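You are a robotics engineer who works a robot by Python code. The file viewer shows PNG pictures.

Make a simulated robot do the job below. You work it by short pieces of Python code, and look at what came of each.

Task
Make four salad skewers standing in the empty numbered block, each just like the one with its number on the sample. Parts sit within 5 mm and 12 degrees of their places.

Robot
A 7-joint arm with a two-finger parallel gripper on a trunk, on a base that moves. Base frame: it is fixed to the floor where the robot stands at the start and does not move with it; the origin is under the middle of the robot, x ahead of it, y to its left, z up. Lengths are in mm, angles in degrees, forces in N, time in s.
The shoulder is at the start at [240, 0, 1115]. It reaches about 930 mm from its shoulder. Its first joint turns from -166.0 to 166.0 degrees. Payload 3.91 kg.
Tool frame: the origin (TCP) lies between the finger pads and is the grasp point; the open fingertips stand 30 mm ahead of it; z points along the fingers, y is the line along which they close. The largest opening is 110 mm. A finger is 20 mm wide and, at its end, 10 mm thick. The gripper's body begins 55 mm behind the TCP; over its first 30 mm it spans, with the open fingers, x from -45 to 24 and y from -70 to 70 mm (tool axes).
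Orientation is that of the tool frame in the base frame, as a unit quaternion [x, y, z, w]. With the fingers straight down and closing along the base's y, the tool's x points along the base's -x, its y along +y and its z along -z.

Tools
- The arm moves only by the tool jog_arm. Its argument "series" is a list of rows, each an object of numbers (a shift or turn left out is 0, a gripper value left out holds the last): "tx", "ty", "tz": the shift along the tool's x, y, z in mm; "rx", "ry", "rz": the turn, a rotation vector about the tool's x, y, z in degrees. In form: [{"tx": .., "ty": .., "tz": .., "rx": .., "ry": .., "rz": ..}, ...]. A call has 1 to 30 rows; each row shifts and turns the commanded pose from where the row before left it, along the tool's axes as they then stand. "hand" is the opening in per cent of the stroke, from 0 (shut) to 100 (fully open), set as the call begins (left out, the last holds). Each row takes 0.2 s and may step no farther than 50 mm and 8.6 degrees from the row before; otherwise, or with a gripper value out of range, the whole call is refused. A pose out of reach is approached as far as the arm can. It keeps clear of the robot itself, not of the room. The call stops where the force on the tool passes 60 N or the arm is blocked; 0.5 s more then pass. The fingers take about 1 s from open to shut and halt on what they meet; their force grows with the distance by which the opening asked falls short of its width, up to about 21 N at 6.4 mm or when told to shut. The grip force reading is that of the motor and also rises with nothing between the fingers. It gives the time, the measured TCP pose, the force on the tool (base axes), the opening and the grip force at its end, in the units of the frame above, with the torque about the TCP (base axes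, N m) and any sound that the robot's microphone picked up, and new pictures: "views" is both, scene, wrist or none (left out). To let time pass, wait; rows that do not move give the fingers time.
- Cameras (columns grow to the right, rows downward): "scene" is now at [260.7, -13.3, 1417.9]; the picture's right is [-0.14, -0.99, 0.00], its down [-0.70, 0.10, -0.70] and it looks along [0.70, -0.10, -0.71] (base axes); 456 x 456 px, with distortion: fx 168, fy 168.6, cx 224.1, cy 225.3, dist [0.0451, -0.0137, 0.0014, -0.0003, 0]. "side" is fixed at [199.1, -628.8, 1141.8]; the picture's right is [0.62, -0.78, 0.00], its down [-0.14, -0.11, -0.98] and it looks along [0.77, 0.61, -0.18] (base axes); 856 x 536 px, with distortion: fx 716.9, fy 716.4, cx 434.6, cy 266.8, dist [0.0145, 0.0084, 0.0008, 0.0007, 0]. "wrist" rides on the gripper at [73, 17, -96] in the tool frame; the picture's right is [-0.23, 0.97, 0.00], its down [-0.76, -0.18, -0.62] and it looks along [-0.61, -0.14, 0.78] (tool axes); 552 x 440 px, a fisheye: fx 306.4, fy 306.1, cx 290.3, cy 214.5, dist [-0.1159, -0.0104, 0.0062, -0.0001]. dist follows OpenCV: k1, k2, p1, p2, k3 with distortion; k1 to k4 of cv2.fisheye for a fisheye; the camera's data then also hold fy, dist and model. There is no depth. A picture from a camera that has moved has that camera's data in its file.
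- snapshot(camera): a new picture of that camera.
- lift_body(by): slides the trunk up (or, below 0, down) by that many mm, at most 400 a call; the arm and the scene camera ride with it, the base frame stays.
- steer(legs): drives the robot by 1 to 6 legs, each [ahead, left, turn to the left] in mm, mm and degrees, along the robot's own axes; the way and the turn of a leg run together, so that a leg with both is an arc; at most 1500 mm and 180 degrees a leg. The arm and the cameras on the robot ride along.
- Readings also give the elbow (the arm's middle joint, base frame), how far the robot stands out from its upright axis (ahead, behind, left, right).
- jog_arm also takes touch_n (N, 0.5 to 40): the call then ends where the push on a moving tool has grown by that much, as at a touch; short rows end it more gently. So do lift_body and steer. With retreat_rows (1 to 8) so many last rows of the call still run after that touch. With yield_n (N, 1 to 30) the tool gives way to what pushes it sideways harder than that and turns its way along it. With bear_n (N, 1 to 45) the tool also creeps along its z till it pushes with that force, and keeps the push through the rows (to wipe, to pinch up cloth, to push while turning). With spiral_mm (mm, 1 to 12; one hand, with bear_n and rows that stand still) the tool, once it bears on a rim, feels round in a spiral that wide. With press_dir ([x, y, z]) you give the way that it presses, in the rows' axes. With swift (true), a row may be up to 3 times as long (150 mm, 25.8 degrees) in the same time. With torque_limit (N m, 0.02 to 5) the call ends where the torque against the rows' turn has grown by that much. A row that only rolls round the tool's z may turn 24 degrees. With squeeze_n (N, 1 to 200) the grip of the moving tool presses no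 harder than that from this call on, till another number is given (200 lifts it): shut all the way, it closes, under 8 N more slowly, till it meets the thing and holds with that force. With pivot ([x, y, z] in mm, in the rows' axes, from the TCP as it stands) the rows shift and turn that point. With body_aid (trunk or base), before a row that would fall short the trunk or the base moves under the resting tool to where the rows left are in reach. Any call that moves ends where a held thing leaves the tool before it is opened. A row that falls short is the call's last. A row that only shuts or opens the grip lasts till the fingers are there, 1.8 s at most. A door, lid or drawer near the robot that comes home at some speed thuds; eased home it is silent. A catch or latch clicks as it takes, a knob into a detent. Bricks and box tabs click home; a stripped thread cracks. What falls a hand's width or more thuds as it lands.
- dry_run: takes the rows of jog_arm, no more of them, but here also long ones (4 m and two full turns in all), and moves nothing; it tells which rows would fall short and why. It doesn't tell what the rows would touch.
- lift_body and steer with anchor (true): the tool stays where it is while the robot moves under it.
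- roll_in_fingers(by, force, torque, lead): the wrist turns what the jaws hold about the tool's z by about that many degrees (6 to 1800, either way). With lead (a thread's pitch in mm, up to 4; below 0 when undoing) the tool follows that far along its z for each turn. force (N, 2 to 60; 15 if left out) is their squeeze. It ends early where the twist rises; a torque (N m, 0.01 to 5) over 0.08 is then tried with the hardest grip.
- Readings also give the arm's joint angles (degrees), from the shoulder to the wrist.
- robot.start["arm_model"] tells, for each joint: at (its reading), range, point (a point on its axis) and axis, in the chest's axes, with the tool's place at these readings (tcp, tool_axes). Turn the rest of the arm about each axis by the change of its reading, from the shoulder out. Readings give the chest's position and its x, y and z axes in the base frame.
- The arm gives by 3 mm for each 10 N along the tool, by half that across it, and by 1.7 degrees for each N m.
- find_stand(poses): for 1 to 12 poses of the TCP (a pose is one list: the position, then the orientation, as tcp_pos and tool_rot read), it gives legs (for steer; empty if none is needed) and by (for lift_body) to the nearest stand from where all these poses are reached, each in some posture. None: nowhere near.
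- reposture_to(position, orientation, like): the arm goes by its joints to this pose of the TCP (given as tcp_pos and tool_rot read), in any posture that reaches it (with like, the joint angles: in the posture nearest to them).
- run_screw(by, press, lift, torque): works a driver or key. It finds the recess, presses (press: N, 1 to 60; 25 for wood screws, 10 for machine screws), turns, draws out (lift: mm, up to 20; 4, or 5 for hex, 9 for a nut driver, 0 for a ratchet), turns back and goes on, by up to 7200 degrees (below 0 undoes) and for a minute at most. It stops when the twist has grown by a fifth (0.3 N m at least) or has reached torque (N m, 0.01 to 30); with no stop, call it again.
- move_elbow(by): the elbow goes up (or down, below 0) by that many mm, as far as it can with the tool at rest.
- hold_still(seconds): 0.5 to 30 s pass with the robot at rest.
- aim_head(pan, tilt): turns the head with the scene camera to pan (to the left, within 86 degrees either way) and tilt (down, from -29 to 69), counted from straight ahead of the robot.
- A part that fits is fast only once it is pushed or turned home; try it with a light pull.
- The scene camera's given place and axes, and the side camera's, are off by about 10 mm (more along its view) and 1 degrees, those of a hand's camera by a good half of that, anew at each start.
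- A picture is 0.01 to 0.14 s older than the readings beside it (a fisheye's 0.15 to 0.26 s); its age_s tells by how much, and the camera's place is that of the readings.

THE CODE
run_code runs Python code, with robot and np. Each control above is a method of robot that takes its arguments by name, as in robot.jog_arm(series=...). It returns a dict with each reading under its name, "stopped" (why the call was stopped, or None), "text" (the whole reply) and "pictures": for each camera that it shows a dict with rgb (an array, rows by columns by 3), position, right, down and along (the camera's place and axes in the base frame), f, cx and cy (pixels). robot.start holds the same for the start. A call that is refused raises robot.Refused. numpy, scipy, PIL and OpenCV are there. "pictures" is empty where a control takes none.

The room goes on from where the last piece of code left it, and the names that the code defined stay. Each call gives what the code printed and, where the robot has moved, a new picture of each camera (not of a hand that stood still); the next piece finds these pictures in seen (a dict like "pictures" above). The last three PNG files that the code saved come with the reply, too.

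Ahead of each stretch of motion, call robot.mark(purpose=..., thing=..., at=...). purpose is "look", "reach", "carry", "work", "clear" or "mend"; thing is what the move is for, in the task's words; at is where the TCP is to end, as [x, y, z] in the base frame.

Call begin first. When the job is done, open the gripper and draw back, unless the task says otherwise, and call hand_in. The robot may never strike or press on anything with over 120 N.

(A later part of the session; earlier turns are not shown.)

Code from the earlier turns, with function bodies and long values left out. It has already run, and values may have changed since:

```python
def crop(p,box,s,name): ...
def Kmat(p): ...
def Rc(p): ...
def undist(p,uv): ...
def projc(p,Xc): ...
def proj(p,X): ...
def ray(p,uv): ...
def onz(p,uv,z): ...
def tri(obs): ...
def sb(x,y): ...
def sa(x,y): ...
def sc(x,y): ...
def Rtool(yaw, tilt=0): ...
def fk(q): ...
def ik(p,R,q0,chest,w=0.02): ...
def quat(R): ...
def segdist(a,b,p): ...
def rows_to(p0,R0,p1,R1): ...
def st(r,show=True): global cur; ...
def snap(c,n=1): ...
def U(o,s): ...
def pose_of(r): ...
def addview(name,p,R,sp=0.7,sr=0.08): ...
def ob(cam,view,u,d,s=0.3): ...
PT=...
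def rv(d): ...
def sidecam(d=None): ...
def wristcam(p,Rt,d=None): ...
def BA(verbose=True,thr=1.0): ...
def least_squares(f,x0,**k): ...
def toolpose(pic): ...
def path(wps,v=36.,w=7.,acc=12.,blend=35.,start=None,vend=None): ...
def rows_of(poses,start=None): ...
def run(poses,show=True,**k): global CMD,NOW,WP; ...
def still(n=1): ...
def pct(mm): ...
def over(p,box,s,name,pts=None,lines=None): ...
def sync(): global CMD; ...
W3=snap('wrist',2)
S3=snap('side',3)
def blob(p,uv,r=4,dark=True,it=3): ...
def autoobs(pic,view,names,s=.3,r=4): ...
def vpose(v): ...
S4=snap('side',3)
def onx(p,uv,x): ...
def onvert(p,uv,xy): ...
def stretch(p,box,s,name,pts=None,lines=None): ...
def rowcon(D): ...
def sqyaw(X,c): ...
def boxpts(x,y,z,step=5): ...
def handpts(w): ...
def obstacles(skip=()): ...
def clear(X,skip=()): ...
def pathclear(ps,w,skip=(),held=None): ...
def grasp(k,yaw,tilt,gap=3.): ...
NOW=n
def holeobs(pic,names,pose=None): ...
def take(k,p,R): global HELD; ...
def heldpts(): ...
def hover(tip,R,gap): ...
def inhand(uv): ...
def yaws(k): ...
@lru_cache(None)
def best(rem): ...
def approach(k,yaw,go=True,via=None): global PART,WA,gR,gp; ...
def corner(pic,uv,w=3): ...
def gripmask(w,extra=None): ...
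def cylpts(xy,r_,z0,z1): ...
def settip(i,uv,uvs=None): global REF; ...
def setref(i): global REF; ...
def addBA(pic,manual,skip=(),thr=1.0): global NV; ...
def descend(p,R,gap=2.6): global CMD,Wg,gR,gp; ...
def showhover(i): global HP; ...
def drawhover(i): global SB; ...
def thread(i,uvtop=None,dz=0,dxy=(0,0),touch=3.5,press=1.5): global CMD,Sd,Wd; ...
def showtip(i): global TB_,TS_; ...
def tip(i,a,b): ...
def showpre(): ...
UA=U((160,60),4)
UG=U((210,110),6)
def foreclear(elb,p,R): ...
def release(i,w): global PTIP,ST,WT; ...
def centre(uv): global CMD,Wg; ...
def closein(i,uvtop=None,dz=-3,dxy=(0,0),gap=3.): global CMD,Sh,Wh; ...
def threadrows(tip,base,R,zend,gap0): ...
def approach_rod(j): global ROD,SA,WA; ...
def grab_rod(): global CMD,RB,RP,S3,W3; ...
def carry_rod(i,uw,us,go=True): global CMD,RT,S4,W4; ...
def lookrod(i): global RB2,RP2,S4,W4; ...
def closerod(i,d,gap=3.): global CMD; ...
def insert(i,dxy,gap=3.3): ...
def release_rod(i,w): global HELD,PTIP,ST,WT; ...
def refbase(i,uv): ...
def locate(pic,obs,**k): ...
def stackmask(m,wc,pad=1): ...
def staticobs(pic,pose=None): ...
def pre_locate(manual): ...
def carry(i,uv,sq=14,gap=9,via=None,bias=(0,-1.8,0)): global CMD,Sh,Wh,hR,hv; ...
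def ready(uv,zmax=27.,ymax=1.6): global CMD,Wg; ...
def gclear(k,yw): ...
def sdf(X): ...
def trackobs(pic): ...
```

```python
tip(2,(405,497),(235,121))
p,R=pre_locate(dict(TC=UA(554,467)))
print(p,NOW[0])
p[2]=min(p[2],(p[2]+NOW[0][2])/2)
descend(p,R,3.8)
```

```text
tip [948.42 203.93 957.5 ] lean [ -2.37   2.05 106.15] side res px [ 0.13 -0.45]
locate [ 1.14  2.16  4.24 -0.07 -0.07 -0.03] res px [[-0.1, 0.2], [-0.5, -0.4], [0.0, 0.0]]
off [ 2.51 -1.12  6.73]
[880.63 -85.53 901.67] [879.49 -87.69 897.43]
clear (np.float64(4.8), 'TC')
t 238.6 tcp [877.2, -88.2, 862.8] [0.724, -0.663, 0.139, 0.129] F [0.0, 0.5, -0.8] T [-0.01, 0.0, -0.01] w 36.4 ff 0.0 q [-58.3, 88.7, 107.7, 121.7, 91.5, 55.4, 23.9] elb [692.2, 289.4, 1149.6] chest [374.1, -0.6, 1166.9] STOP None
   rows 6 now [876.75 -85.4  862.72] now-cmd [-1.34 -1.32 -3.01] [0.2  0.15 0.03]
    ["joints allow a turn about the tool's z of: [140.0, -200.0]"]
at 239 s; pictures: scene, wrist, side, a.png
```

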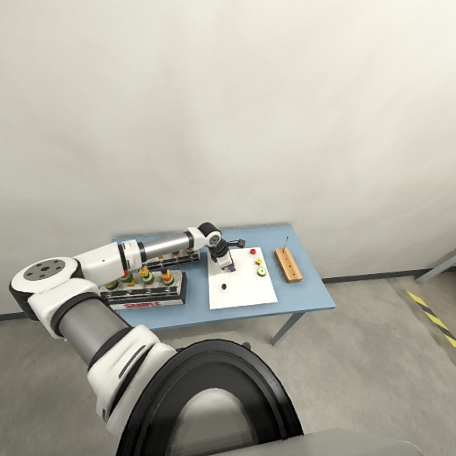

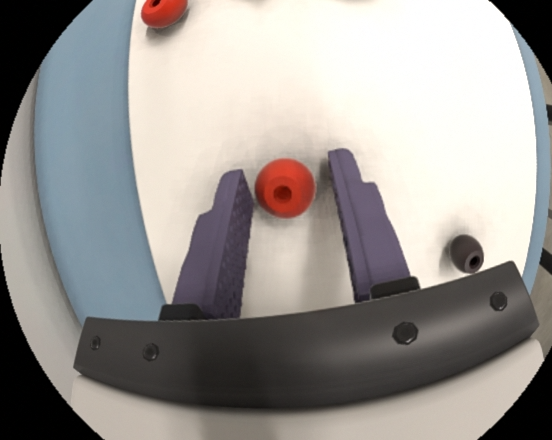

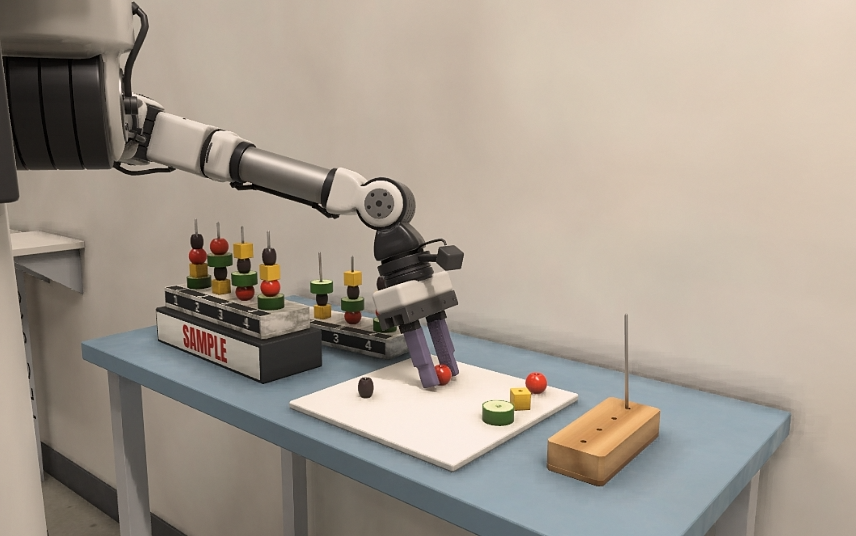

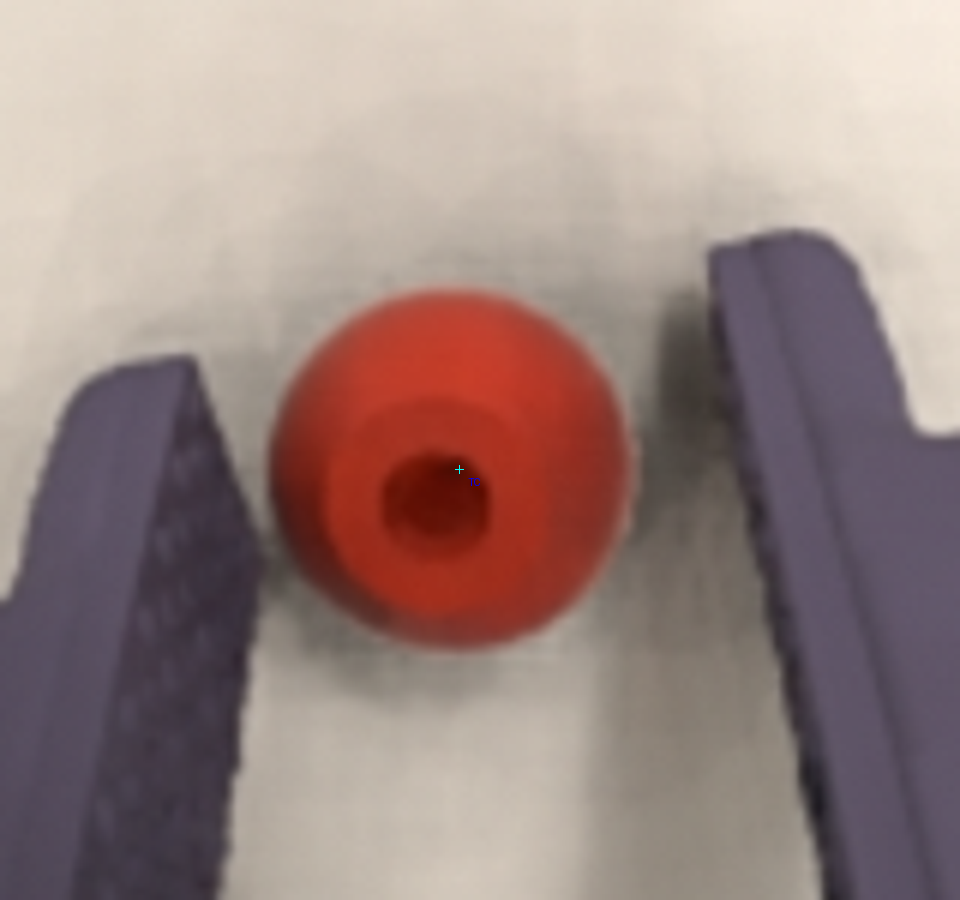

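```python
carry(2,ready(UG(436,505)),bias=(-1,-1.2,0))
```

```text
locate [-0.15 -0.26 -0.08 -0.    0.   -0.  ] res px [[0.0, -0.0]]
centre in tool [-0.1  -1.66 22.43]
t 239.1 tcp [879.3, -86.3, 862.4] [0.724, -0.663, 0.139, 0.128] F [0.0, 0.3, -0.2] T [0.02, 0.04, -0.04] w 36.4 ff 0.1 q [-58.2, 88.7, 107.6, 121.3, 91.3, 55.5, 24.2] elb [689.2, 288.0, 1145.5] chest [374.2, -0.6, 1166.9] STOP None
   rows 2 now [879.16 -84.93 862.32] now-cmd [ 0.91  0.59 -0.33] [-0.02 -0.02  0.03]
    ["joints allow a turn about the tool's z of: [140.0, -200.0]"]
moved px [-0.45 -0.13]
locate [-2.64 -0.5  -0.37 -0.    0.01 -0.01] res px [[0.0, -0.0]]
grasp off [-1.56 -1.35 -3.79]
top in tool [ 4.61 -1.69 11.29] axis [ 0.37  0.   -0.93]
14 clear [(47, 'OA'), (54, 'OA'), (63, 'OA'), (68, 'OA'), (55, 'rod4'), (47, 'rod4'), (50, 'rod4'), (32, 'rod4'), (21, 'rod4'), (22, 'rod4'), (22, 'rod3'), (22, 'rod2'), (16, 'rod2'), (9, 'rod2')] every row is in reach
t 243.4 tcp [949.3, 210.6, 998.5] [0.724, -0.663, 0.14, 0.13] F [0.8, -0.8, -1.1] T [-0.03, 0.01, 0.01] w 25.8 ff 12.7 q [-77.6, 93.2, 89.9, 92.3, 66.0, 82.8, 71.6] elb [587.1, 345.3, 1186.3] chest [374.2, -0.6, 1166.9] STOP None
   rows 15 now [950.17 212.16 998.88] now-cmd [3.52 0.88 0.35] [0.09 0.05 0.02]
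    ["joints allow a turn about the tool's z of: [100.0, -260.0]"]
locate [-1.05  0.6   0.16  0.04  0.06  0.02] res px [[0.0, 0.0]]
tracked 241 of 263 med 0.27 tip-bot by holes [-1.41 -0.36 -9.99] by tracking [ -1.18  -0.49 -11.7 ] rot [-0.17  0.05 -0.06]
at 243 s; pictures: scene, wrist, side, a.png, b.png
```

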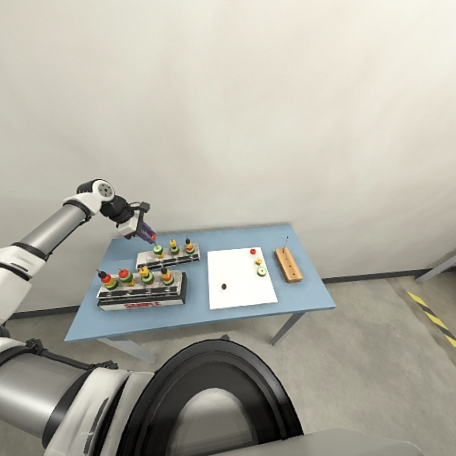

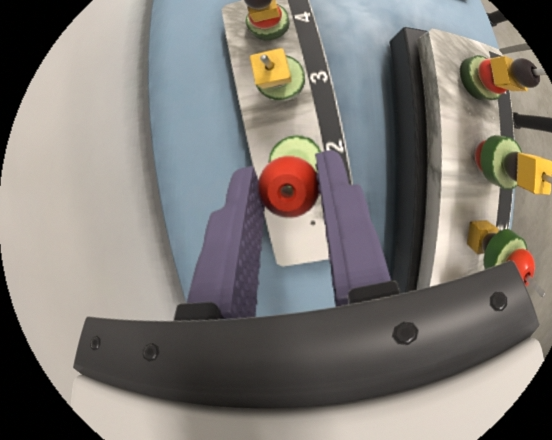

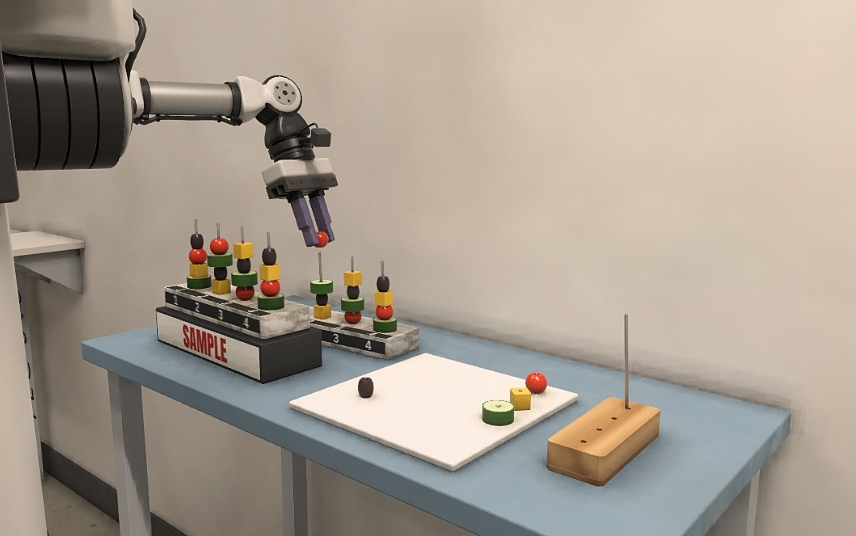

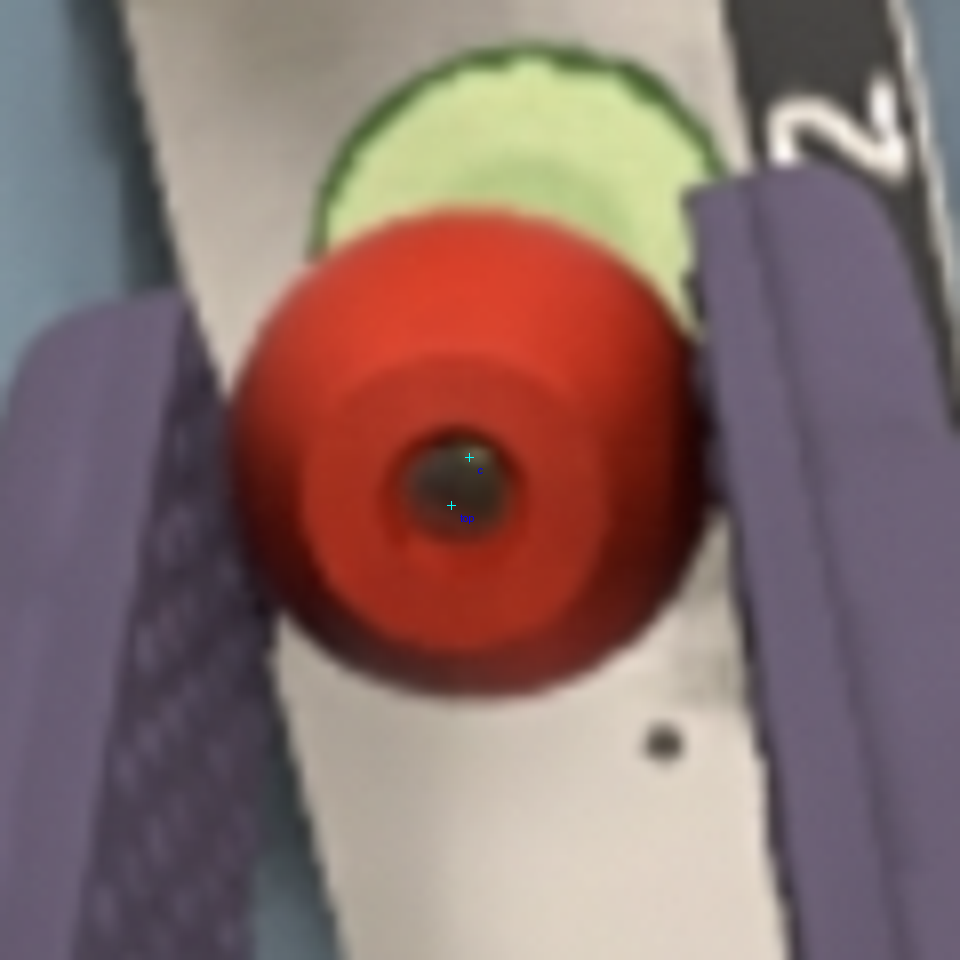

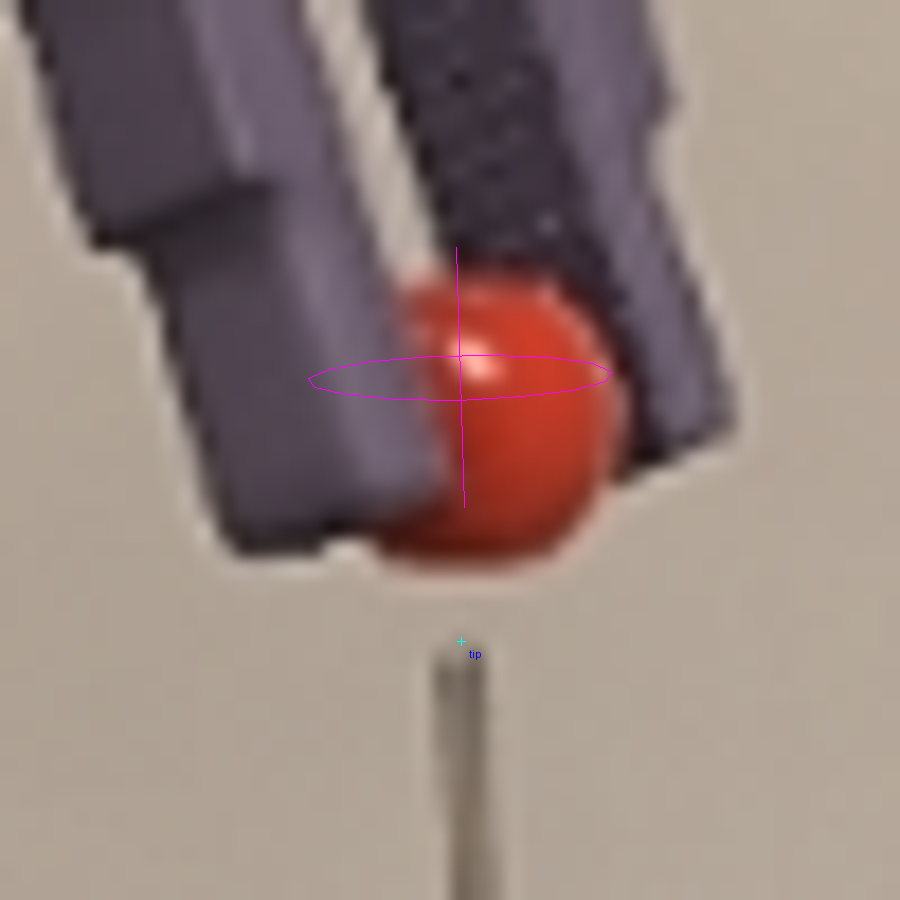

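```python
thread(2,(455,502),dz=-3.8,dxy=(.45,.1))
```

```text
top in tool [ 4.76  0.21 11.35] was [ 4.61  0.02 11.29]
tip-bot [-1.45 -0.42 -7.41]
14 (np.float64(39.3), 'on3')
t 247.3 tcp [950.8, 209.5, 943.6] [0.725, -0.662, 0.141, 0.129] F [0.7, -0.6, 0.4] T [0.0, 0.0, -0.02] w 25.8 ff 11.7 q [-77.5, 89.0, 94.0, 92.2, 70.0, 79.1, 73.1] elb [586.5, 343.3, 1158.9] chest [374.1, -0.7, 1167.0] STOP None
   rows 14 now [948.84 212.75 942.65] now-cmd [0.07 0.67 2.01] [0.01 0.02 0.15]
    ["joints allow a turn about the tool's z of: [100.0, -270.0]"]
bottom z by reading 911.1064530240214 stack top 910.6
at 247 s; pictures: scene, wrist, side, a.png, b.png
```

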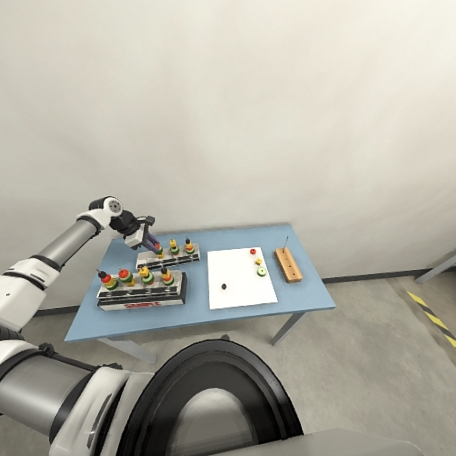

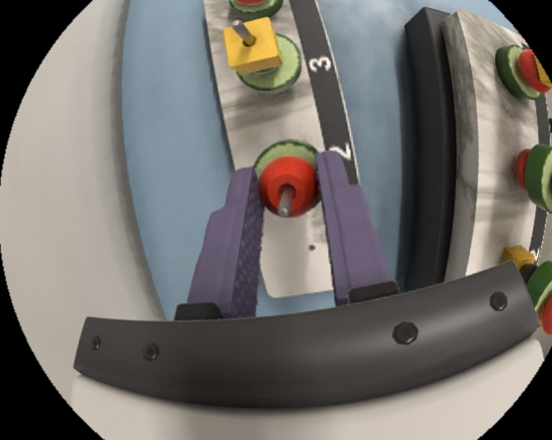

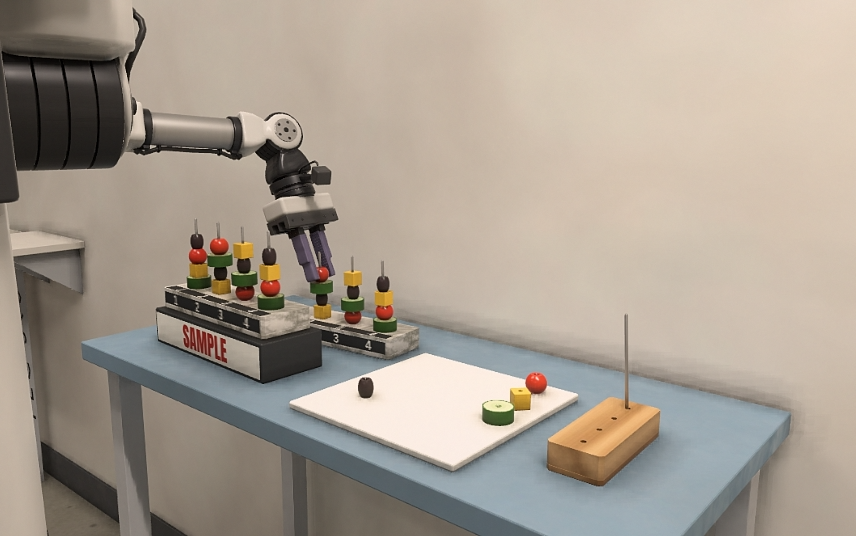

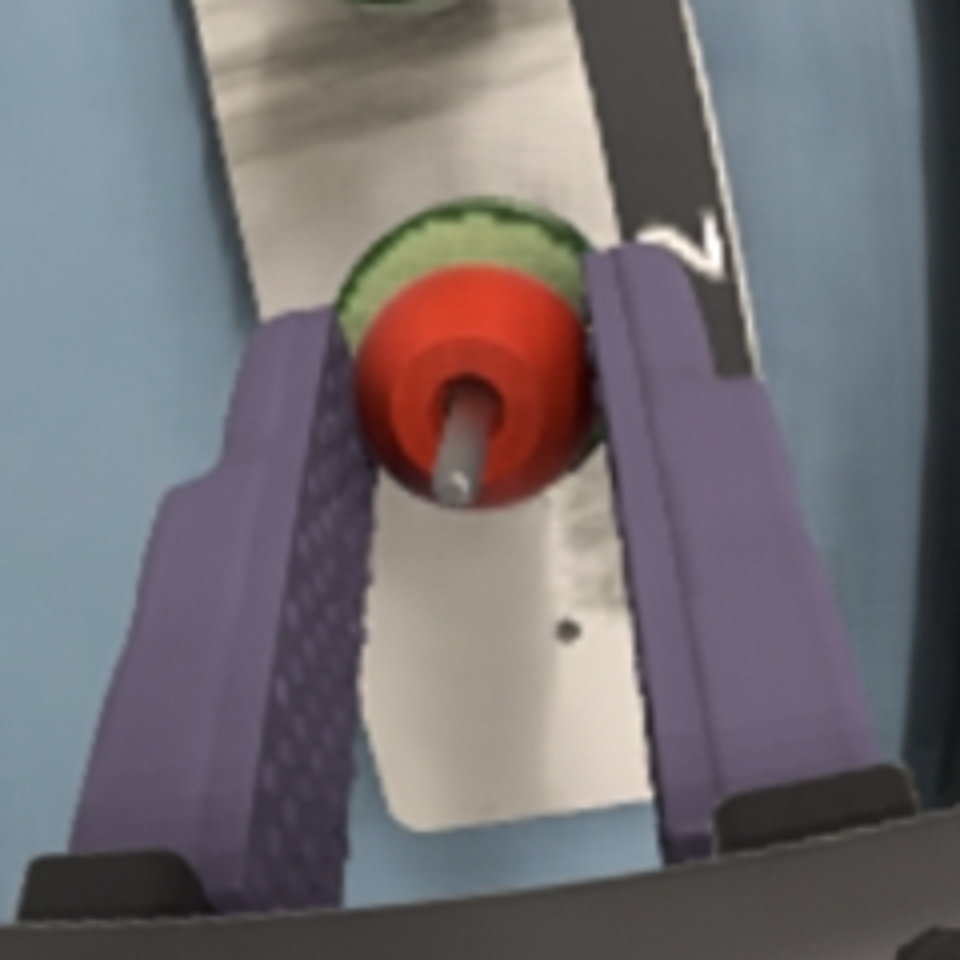

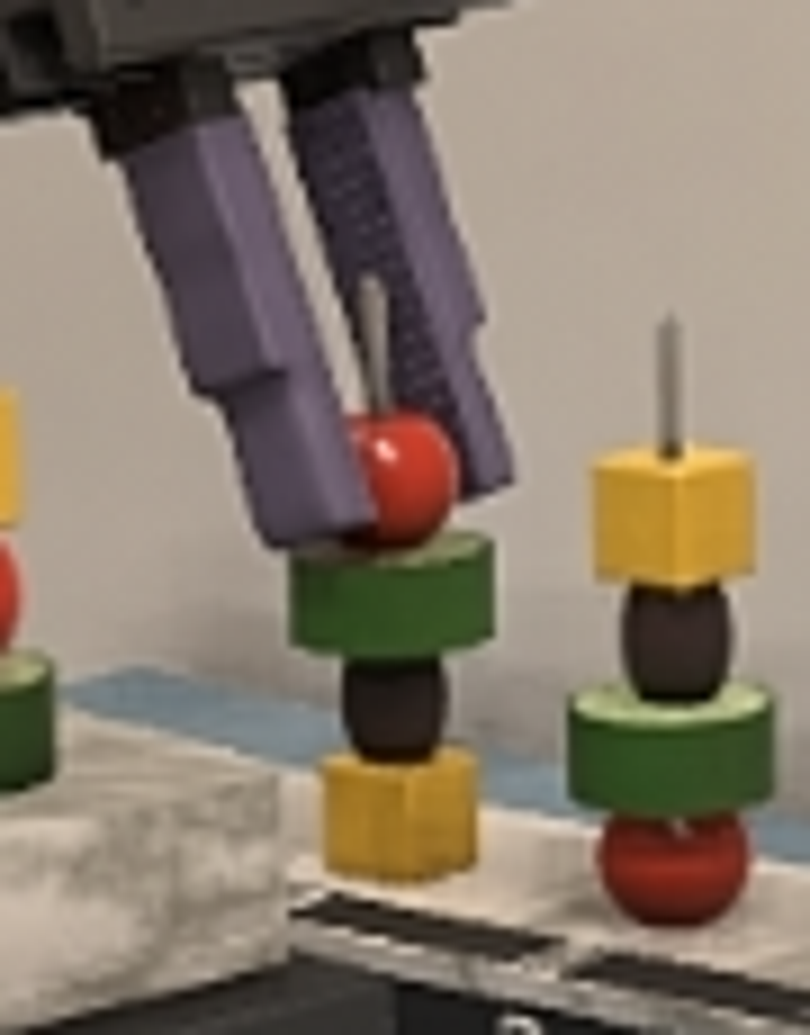

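```python
release(2,36); approach_rod(4)
```

```text
t 249.4 tcp [948.6, 210.8, 1004.2] [0.724, -0.662, 0.141, 0.13] F [0.8, 0.7, 0.8] T [-0.01, -0.03, 0.01] w 35.8 ff 0.0 q [-77.8, 93.4, 89.3, 92.4, 65.8, 83.3, 71.5] elb [587.3, 345.3, 1186.1] chest [374.2, -0.7, 1166.9] STOP None
   rows 6 now [ 948.23  212.3  1004.29] now-cmd [-0.54  0.22  2.73] [0.11 0.07 0.02]
    ["joints allow a turn about the tool's z of: [100.0, -210.0]"]
locate [ 0.06  0.52  0.17  0.07 -0.01 -0.  ] res px [[-0.0, 0.0]]
ref-cmd [-0.49  0.74  2.9 ]
19 clear [(17, 'rod2'), (19, 'rod2'), (20, 'rod3'), (18, 'rod3'), (21, 'rod4'), (29, 'rod4'), (57, 'rod4'), (86, 'wall'), (86, 'wall'), (89, 'wall'), (91, 'wall'), (96, 'wall'), (102, 'wall'), (74, 't4'), (47, 't4'), (34, 't4'), (32, 't4'), (23, 't4'), (17, 't4')] every row is in reach
t 253.5 tcp [908.0, -334.9, 1002.0] [0.001, 1.0, 0.002, 0.001] F [-0.3, -0.3, -0.9] T [0.01, 0.04, 0.0] w 29.7 ff 0.1 q [-8.5, 99.7, 93.5, 92.5, 80.6, 86.4, 96.7] elb [832.3, 17.1, 1226.2] chest [374.2, -0.6, 1166.9] STOP None
   rows 19 now [ 907.78 -332.97 1002.87] now-cmd [ 0.29 -2.79 -0.13] [ 0.21 -0.26 -0.16]
    ["joints allow a turn about the tool's z of: [70.0, -270.0]"]
at 254 s; pictures: scene, wrist, side, b.png, c.png, a.png
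```

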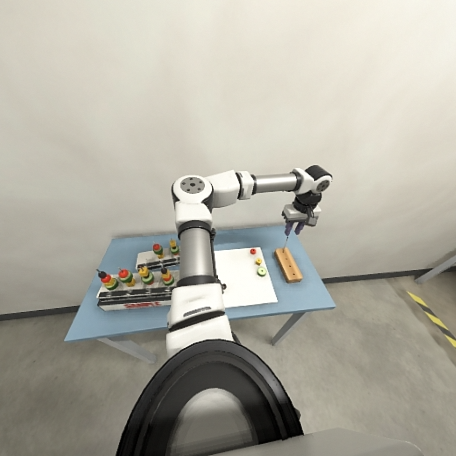

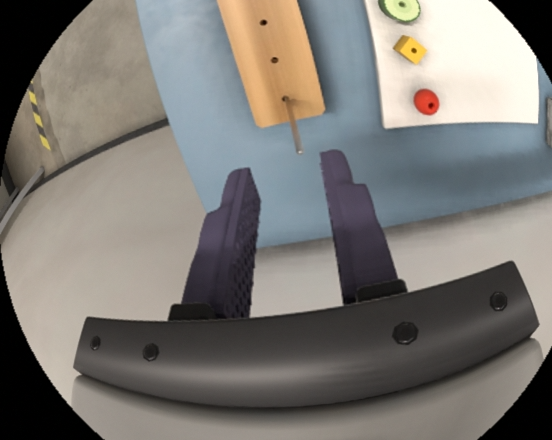

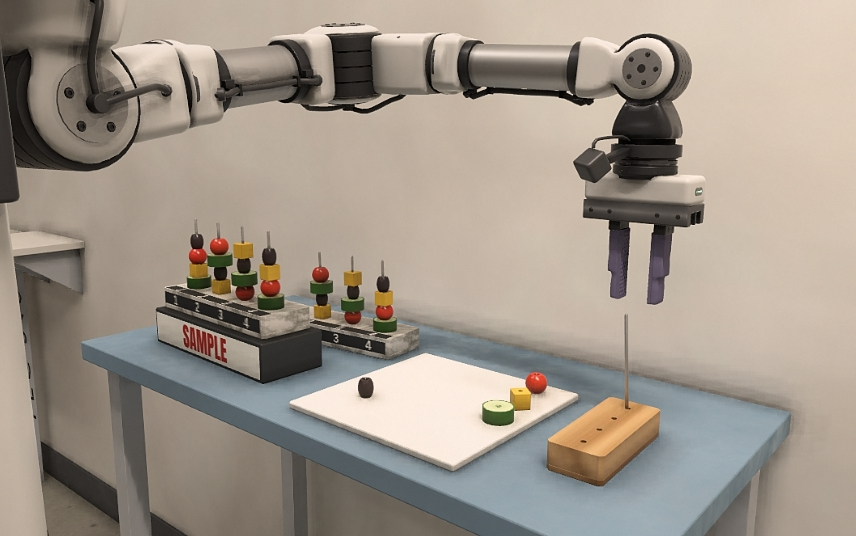

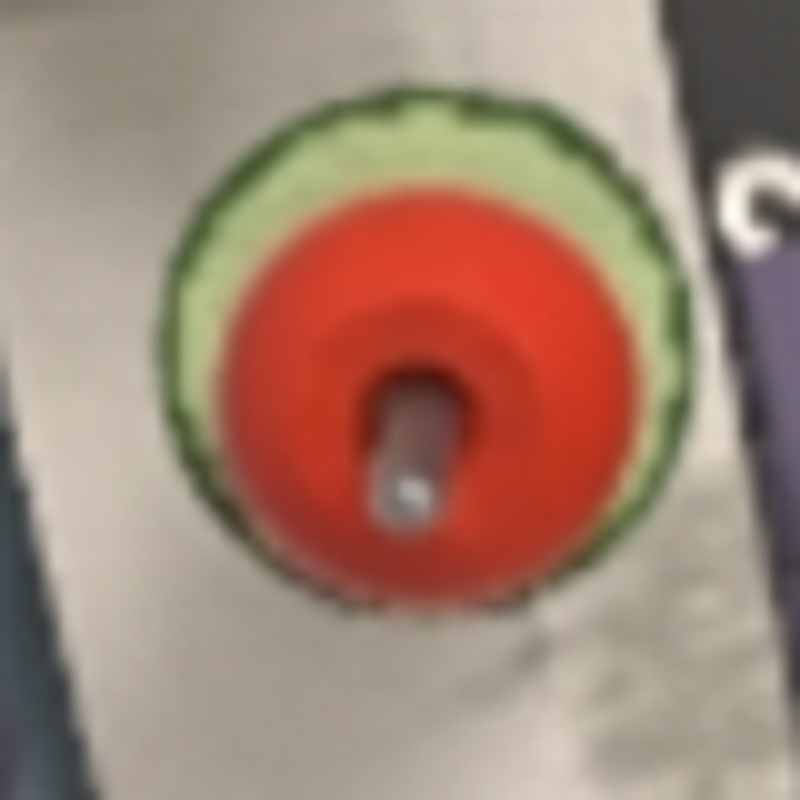

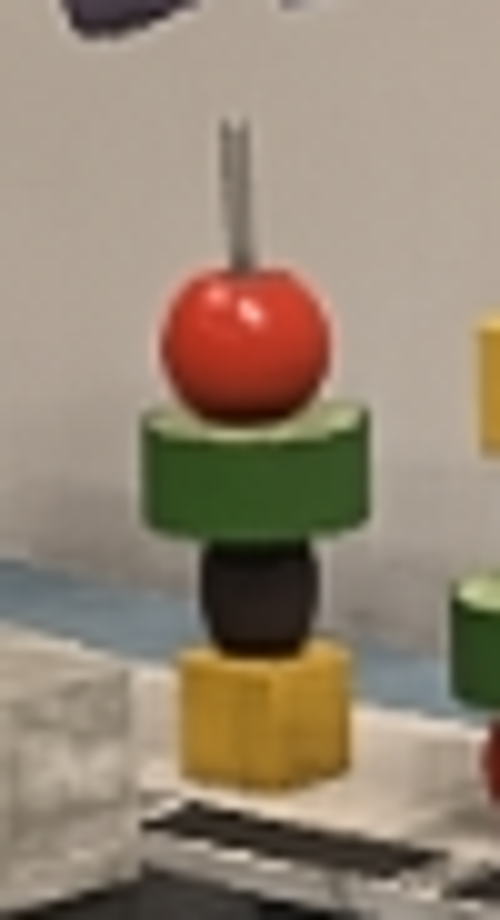

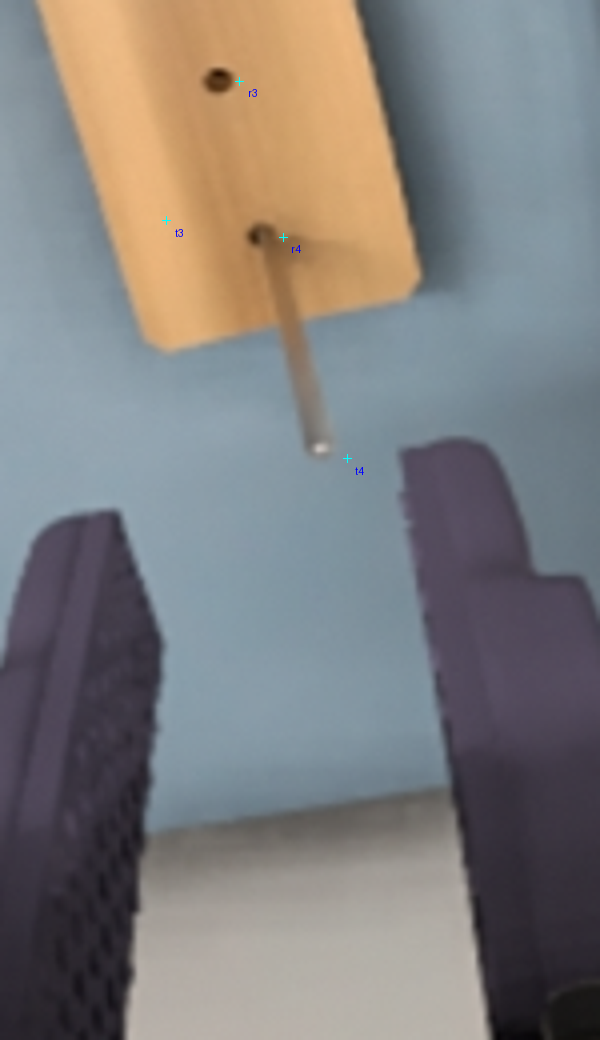

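```python
o1=staticobs(WA); print(len(o1)); p1,R1=locate(WA,o1); 
UU=U((220,40),4)
o2=[(PT['r3'],np.array(UU(218,80)),.25),(PT['r4'],np.array(UU(262,234)),.3)]+holeobs(WA,['r1','r2'])
p2,R2=locate(WA,o2)
p3,R3=locate(WA,o1+o2)
print(NOW[0],p1,p2,p3)
for p_,R_ in (NOW,(p1,R1),(p2,R2),(p3,R3)):
    wc=wristcam(p_,R_)
    print(onz(wc,UU(319,449),PT['t4'][2])-p_, onz(wc,UU(262,234),PT['r4'][2])-p_)
print(PT['t4'],PT['r4'])
c=proj(sidecam(),[PT['t4'],PT['r4']]); print(c)
over(SA,(590,280,680,420),7,'b.png',{'t4':c[0],'r4':c[1],'r3':proj(sidecam(),PT['r3'])[0]})
```

```text
2
locate [ 0.27  2.91  1.01  0.38 -0.03 -0.03] res px [[0.4, 0.1], [0.1, -0.0]]
locate [ 0.89  3.4   1.12  0.26 -0.09  0.05] res px [[0.1, -0.0], [0.1, 0.2], [-0.9, -0.9]]
locate [ 0.8   3.59  1.2   0.22 -0.1   0.24] res px [[0.1, 0.0], [-0.0, -0.2], [0.1, 0.0], [0.0, 0.3], [-0.7, -0.9]]
[ 907.78 -332.97 1002.87] [ 908.05 -330.05 1003.87] [ 908.67 -329.57 1003.99] [ 908.59 -329.38 1004.07]
[[ -2.6    6.41 -47.91]] [[  -1.74   -1.29 -152.99]]
[[ -2.04   6.66 -48.92]] [[  -1.37   -0.35 -154.  ]]
[[ -1.95   6.55 -49.03]] [[  -1.17   -0.68 -154.12]]
[[ -1.93   6.51 -49.11]] [[  -1.13   -0.79 -154.19]]
[ 907.28 -323.44  954.96] [ 907.7  -330.18  849.87]
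[[626.04 313.89]
 [626.5  407.51]]
at 254 s; pictures: b.png
```

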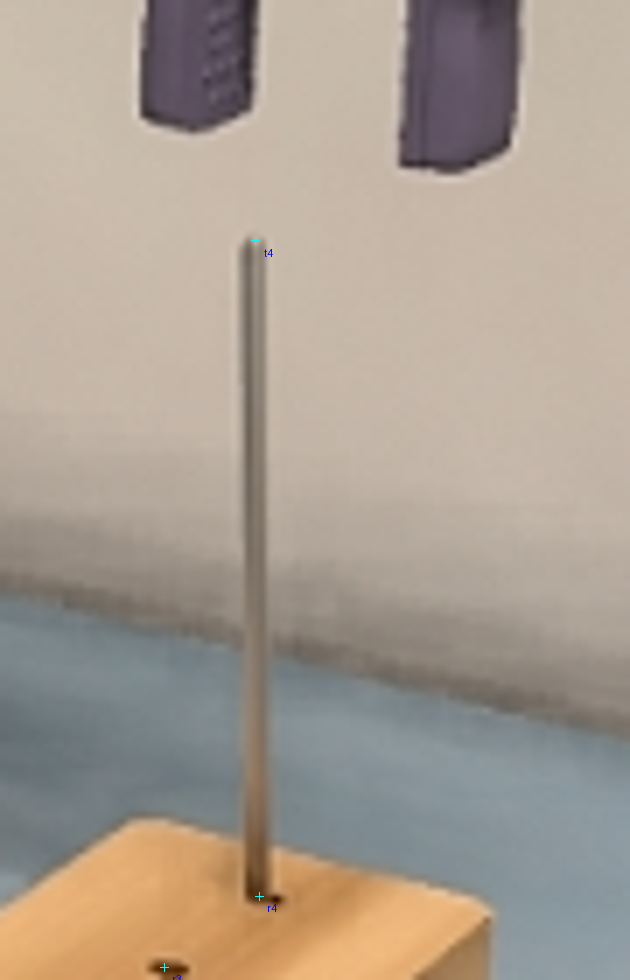

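```python
NOW=(p3.copy(),R3.copy()); grab_rod()
```

```text
t 254.9 tcp [906.3, -333.8, 942.5] [0.0, 1.0, -0.003, 0.0] F [0.5, -0.2, -0.2] T [0.01, -0.02, 0.0] w 29.7 ff 0.1 q [-8.5, 95.3, 97.8, 93.6, 85.2, 81.6, 95.7] elb [837.0, 18.5, 1197.1] chest [374.2, -0.7, 1166.9] STOP None
   rows 5 now [ 906.04 -333.2   943.68] now-cmd [-1.46 -3.42 -0.28] [-0.36 -0.22 -0.08]
    ["joints allow a turn about the tool's z of: [70.0, -280.0]"]
t 257.2 tcp [906.4, -332.8, 1001.8] [0.0, 1.0, -0.003, 0.0] F [-0.6, -0.7, -0.9] T [-0.03, -0.01, 0.01] w 3.2 ff 21.2 q [-9.0, 99.6, 93.3, 93.4, 80.6, 85.9, 96.3] elb [831.6, 22.8, 1226.8] chest [374.2, -0.6, 1166.9] STOP None
   rows 7 now [ 906.66 -331.59 1003.06] now-cmd [-0.84 -1.81 -0.9 ] [-0.38 -0.11 -0.11]
    ["joints allow a turn about the tool's z of: [70.0, -280.0]"]
locate [-0.88  0.98 -4.04 -0.07  0.04  0.11] res px [[-0.2, 0.4], [-0.3, -0.1], [-0.4, -0.5], [1.0, -0.0], [1.6, -0.0]]
at 257 s; pictures: scene, wrist, side, a.png, b.png
```

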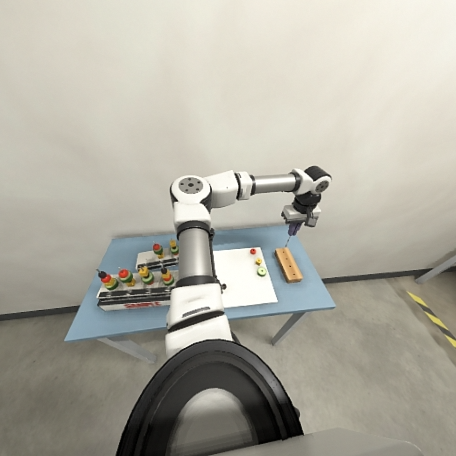

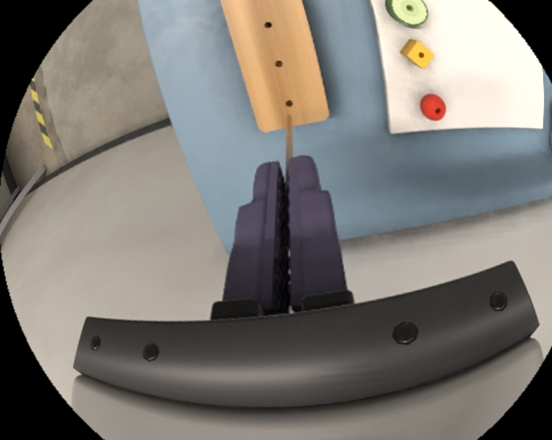

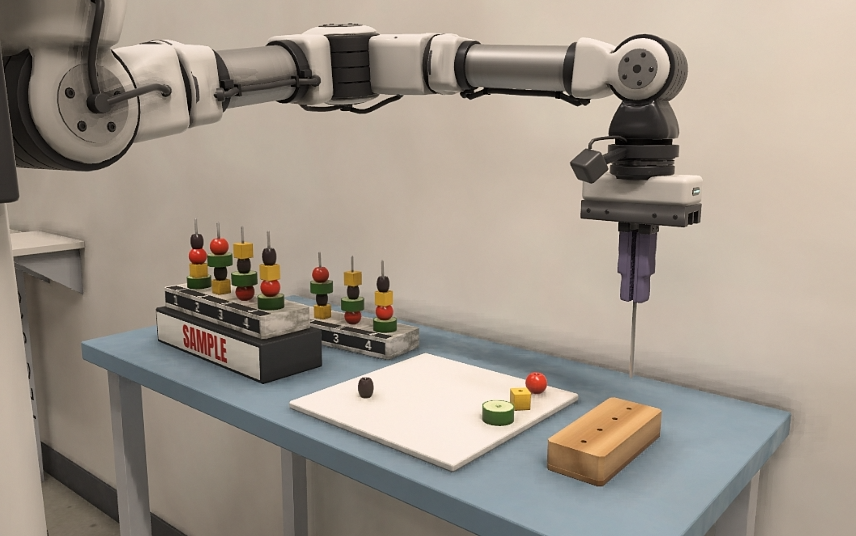

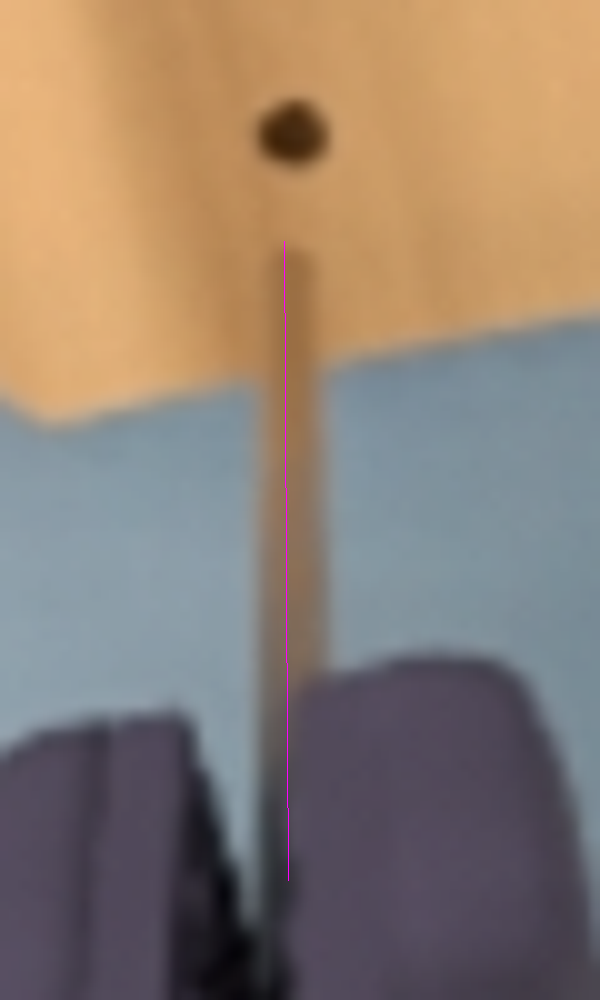

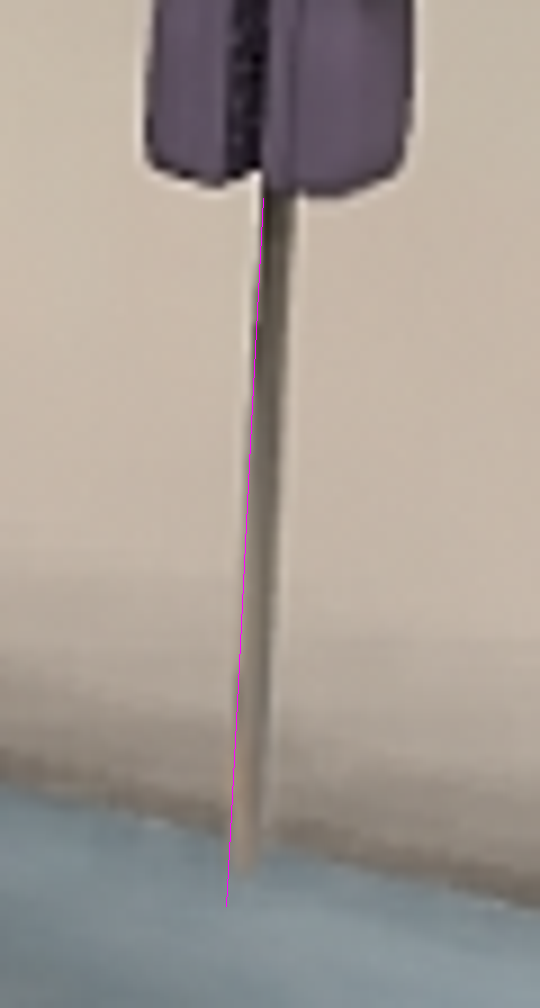

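```python
print('prev RT',RT)
pa=toolpose(W3); pb=locate(W3,staticobs(W3)); pc=locate(W3,holeobs(W3,['r1','r2','r3','r4']))
for p,R in (pa,pb,pc,RP):
    X,e=tri([(wristcam(p,R),U((260,90),10)(291,255)),(sidecam(),U(RB[:2],9)(243,875))]); print(p,R.T@(X-p),e)
```

```text
prev RT [ -0.48  -0.04 116.59]
locate [-1.26 -0.58 -0.64 -0.13  0.13  0.12] res px [[-0.1, -0.3], [-0.0, -0.0]]
locate [-1.12  1.24 -0.38  0.13  0.13  0.13] res px [[-0.9, 0.2], [0.3, 0.0], [0.8, -0.6]]
[ 906.66 -331.59 1003.06] [ -1.37   0.08 118.5 ] [array([-0.1,  0.1]), array([-0.1,  0. ])]
[ 905.39 -332.17 1002.42] [ -0.91   0.14 117.13] [array([-0.2,  0.1]), array([-0.1,  0. ])]
[ 905.54 -330.35 1002.68] [ -1.76  -0.79 118.13] [array([-1.2,  1. ]), array([-1.1,  0.1])]
[ 905.77 -330.61  999.02] [ -0.38  -0.51 114.13] [array([-1.2,  1. ]), array([-1.1,  0.1])]
at 257 s; pictures: none, as the robot has not moved
```

```python
RP=pb
carry_rod(1,(291,255),(243,875)); print(foreclear(cur['elbow'],*NOW))
```

```text
tip in tool [ -0.91   0.14 117.13] [array([-0.2,  0.1]), array([-0.1,  0. ])]
20 clear [(35, 'rack'), (39, 'rack'), (41, 'rack'), (53, 'TD'), (42, 'TD'), (42, 'TD'), (53, 'TD'), (64, 'board'), (64, 'board'), (64, 'board'), (52, 'blk'), (44, 'blk'), (40, 'on4'), (37, 'on3'), (33, 'on3'), (30, 'on2'), (28, 'on2'), (32, 'blk'), (21, 'blk'), (14, 'blk')] every row is in reach
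t 261.6 tcp [949.0, 261.9, 984.6] [0.734, -0.679, -0.004, -0.001] F [1.0, 0.1, 0.3] T [0.03, -0.01, 0.02] w 3.2 ff 21.2 q [-75.4, 101.1, 96.4, 94.1, 79.6, 83.3, 68.1] elb [596.7, 331.8, 1226.6] chest [375.7, -0.5, 1161.8] STOP None
   rows 21 now [948.54 264.48 983.94] now-cmd [2.87 1.48 0.42] [ 0.45  0.29 -0.42]
    ["joints allow a turn about the tool's z of: [100.0, -250.0]"]
locate [-0.45  0.32  0.89  0.09  0.1  -0.12] res px [[0.0, 0.4], [0.0, -0.1]]
hole px [289.82 104.39] hole-tip [ -1.66  -2.92 -16.33] rot [ 0.54  0.38 -0.54]
191.6552275263138
at 262 s; pictures: scene, wrist, side, a.png, b.png
```

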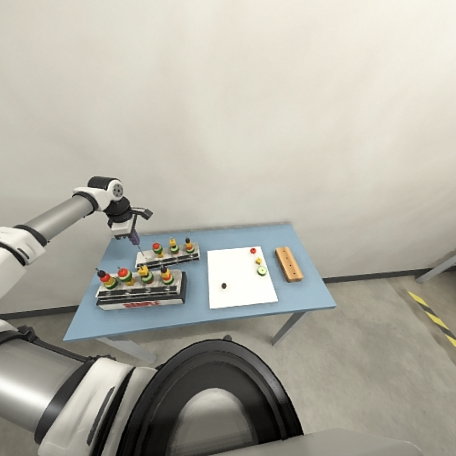

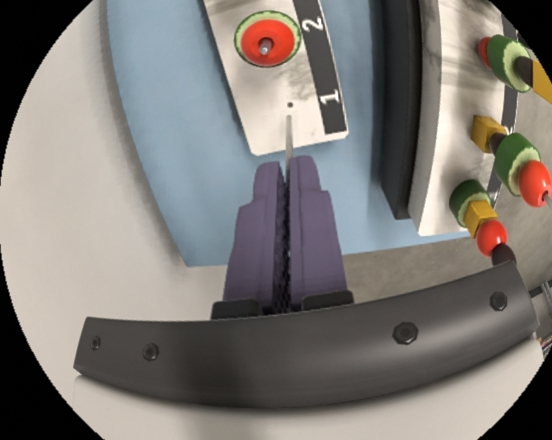

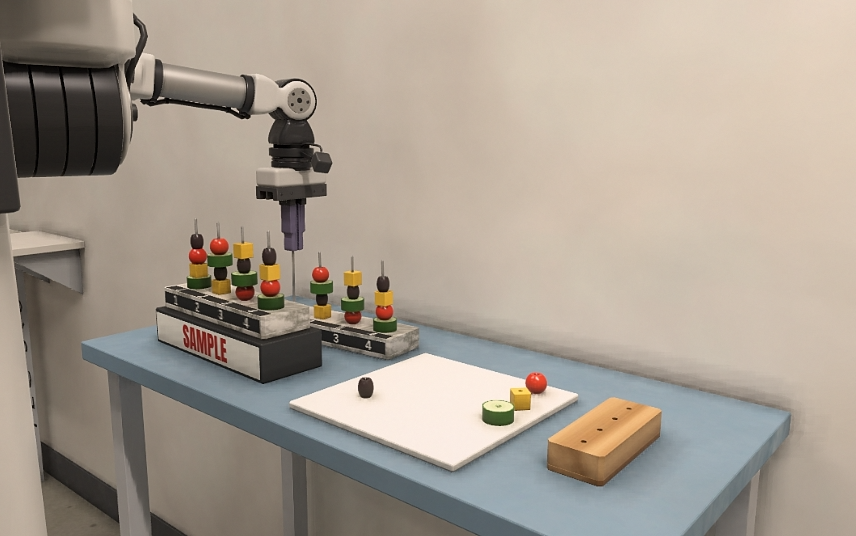

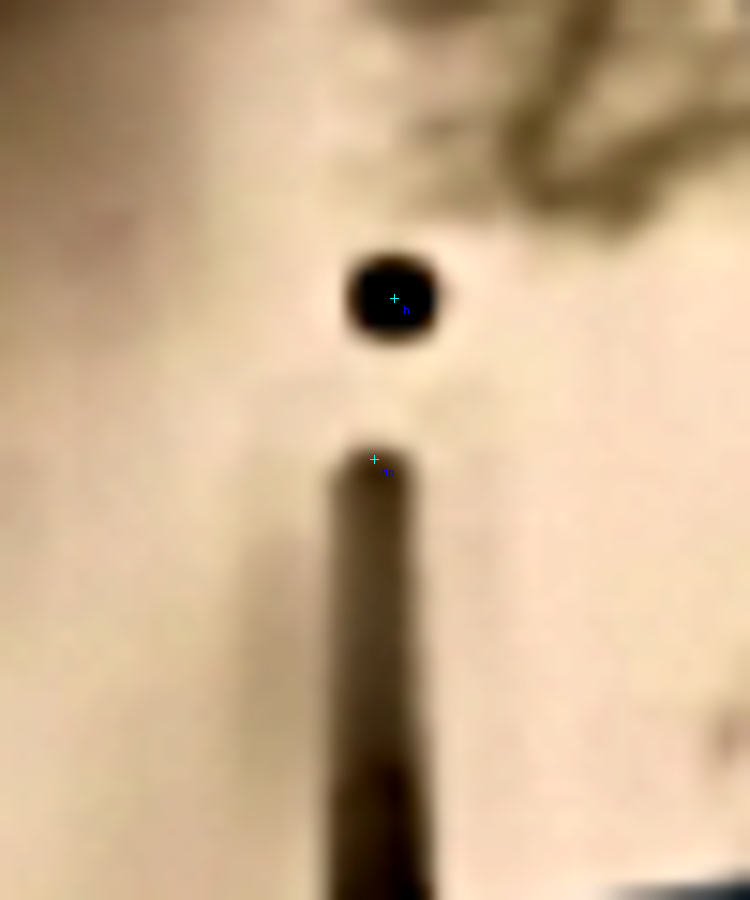

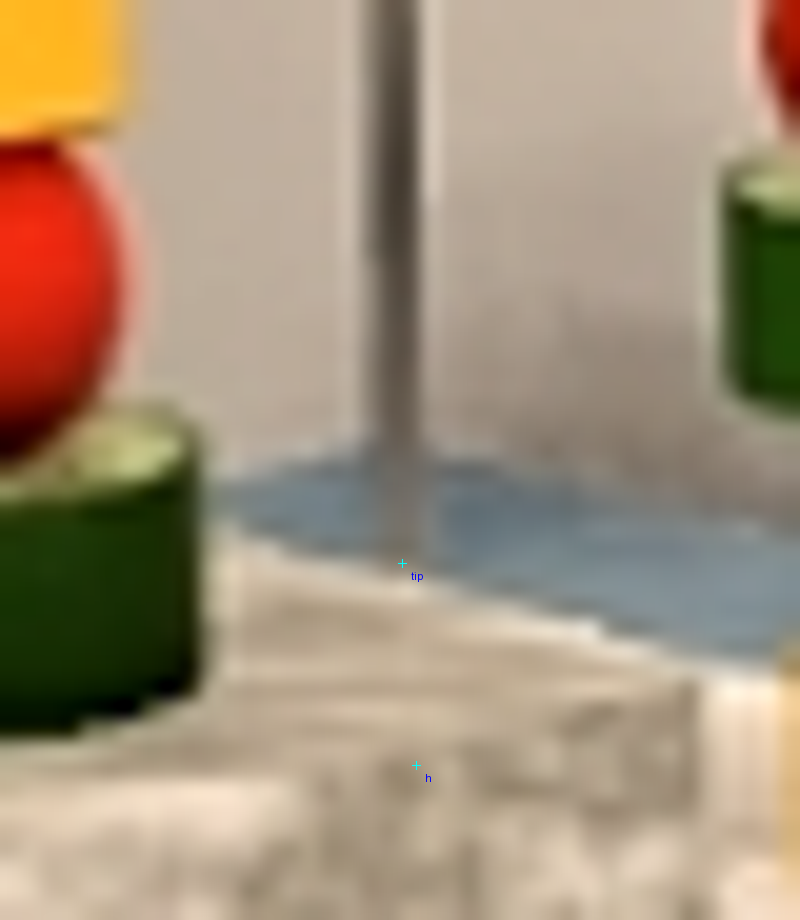

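```python
def fingerbox(p,R,w):
    L=[]
    for s in (1,-1):
        c=np.array([[-10,s*w/2,30],[10,s*w/2,30],[10,s*(w/2+10),30],[-10,s*(w/2+10),30],[-10,s*w/2,30]])
        L.append(proj(sidecam(),c@R.T+p))
    return L
p,R=RP2
c=proj(sidecam(),p+R[:,2]*30)[0].round().astype(int)
over(S4,(c[0]-22,c[1]-22,c[0]+22,c[1]+22),20,'a.png',lines=fingerbox(p,R,3.2)+[proj(sidecam(),np.array([[0,0,30],RT])@R.T+p)])
p,R=pb
c=proj(sidecam(),p+R[:,2]*30)[0].round().astype(int)
over(S3,(c[0]-22,c[1]-22,c[0]+22,c[1]+22),20,'b.png',lines=fingerbox(p,R,3.2)+[proj(sidecam(),np.array([[0,0,30],RT])@R.T+p)])
```

```text
at 262 s; pictures: a.png, b.png
```

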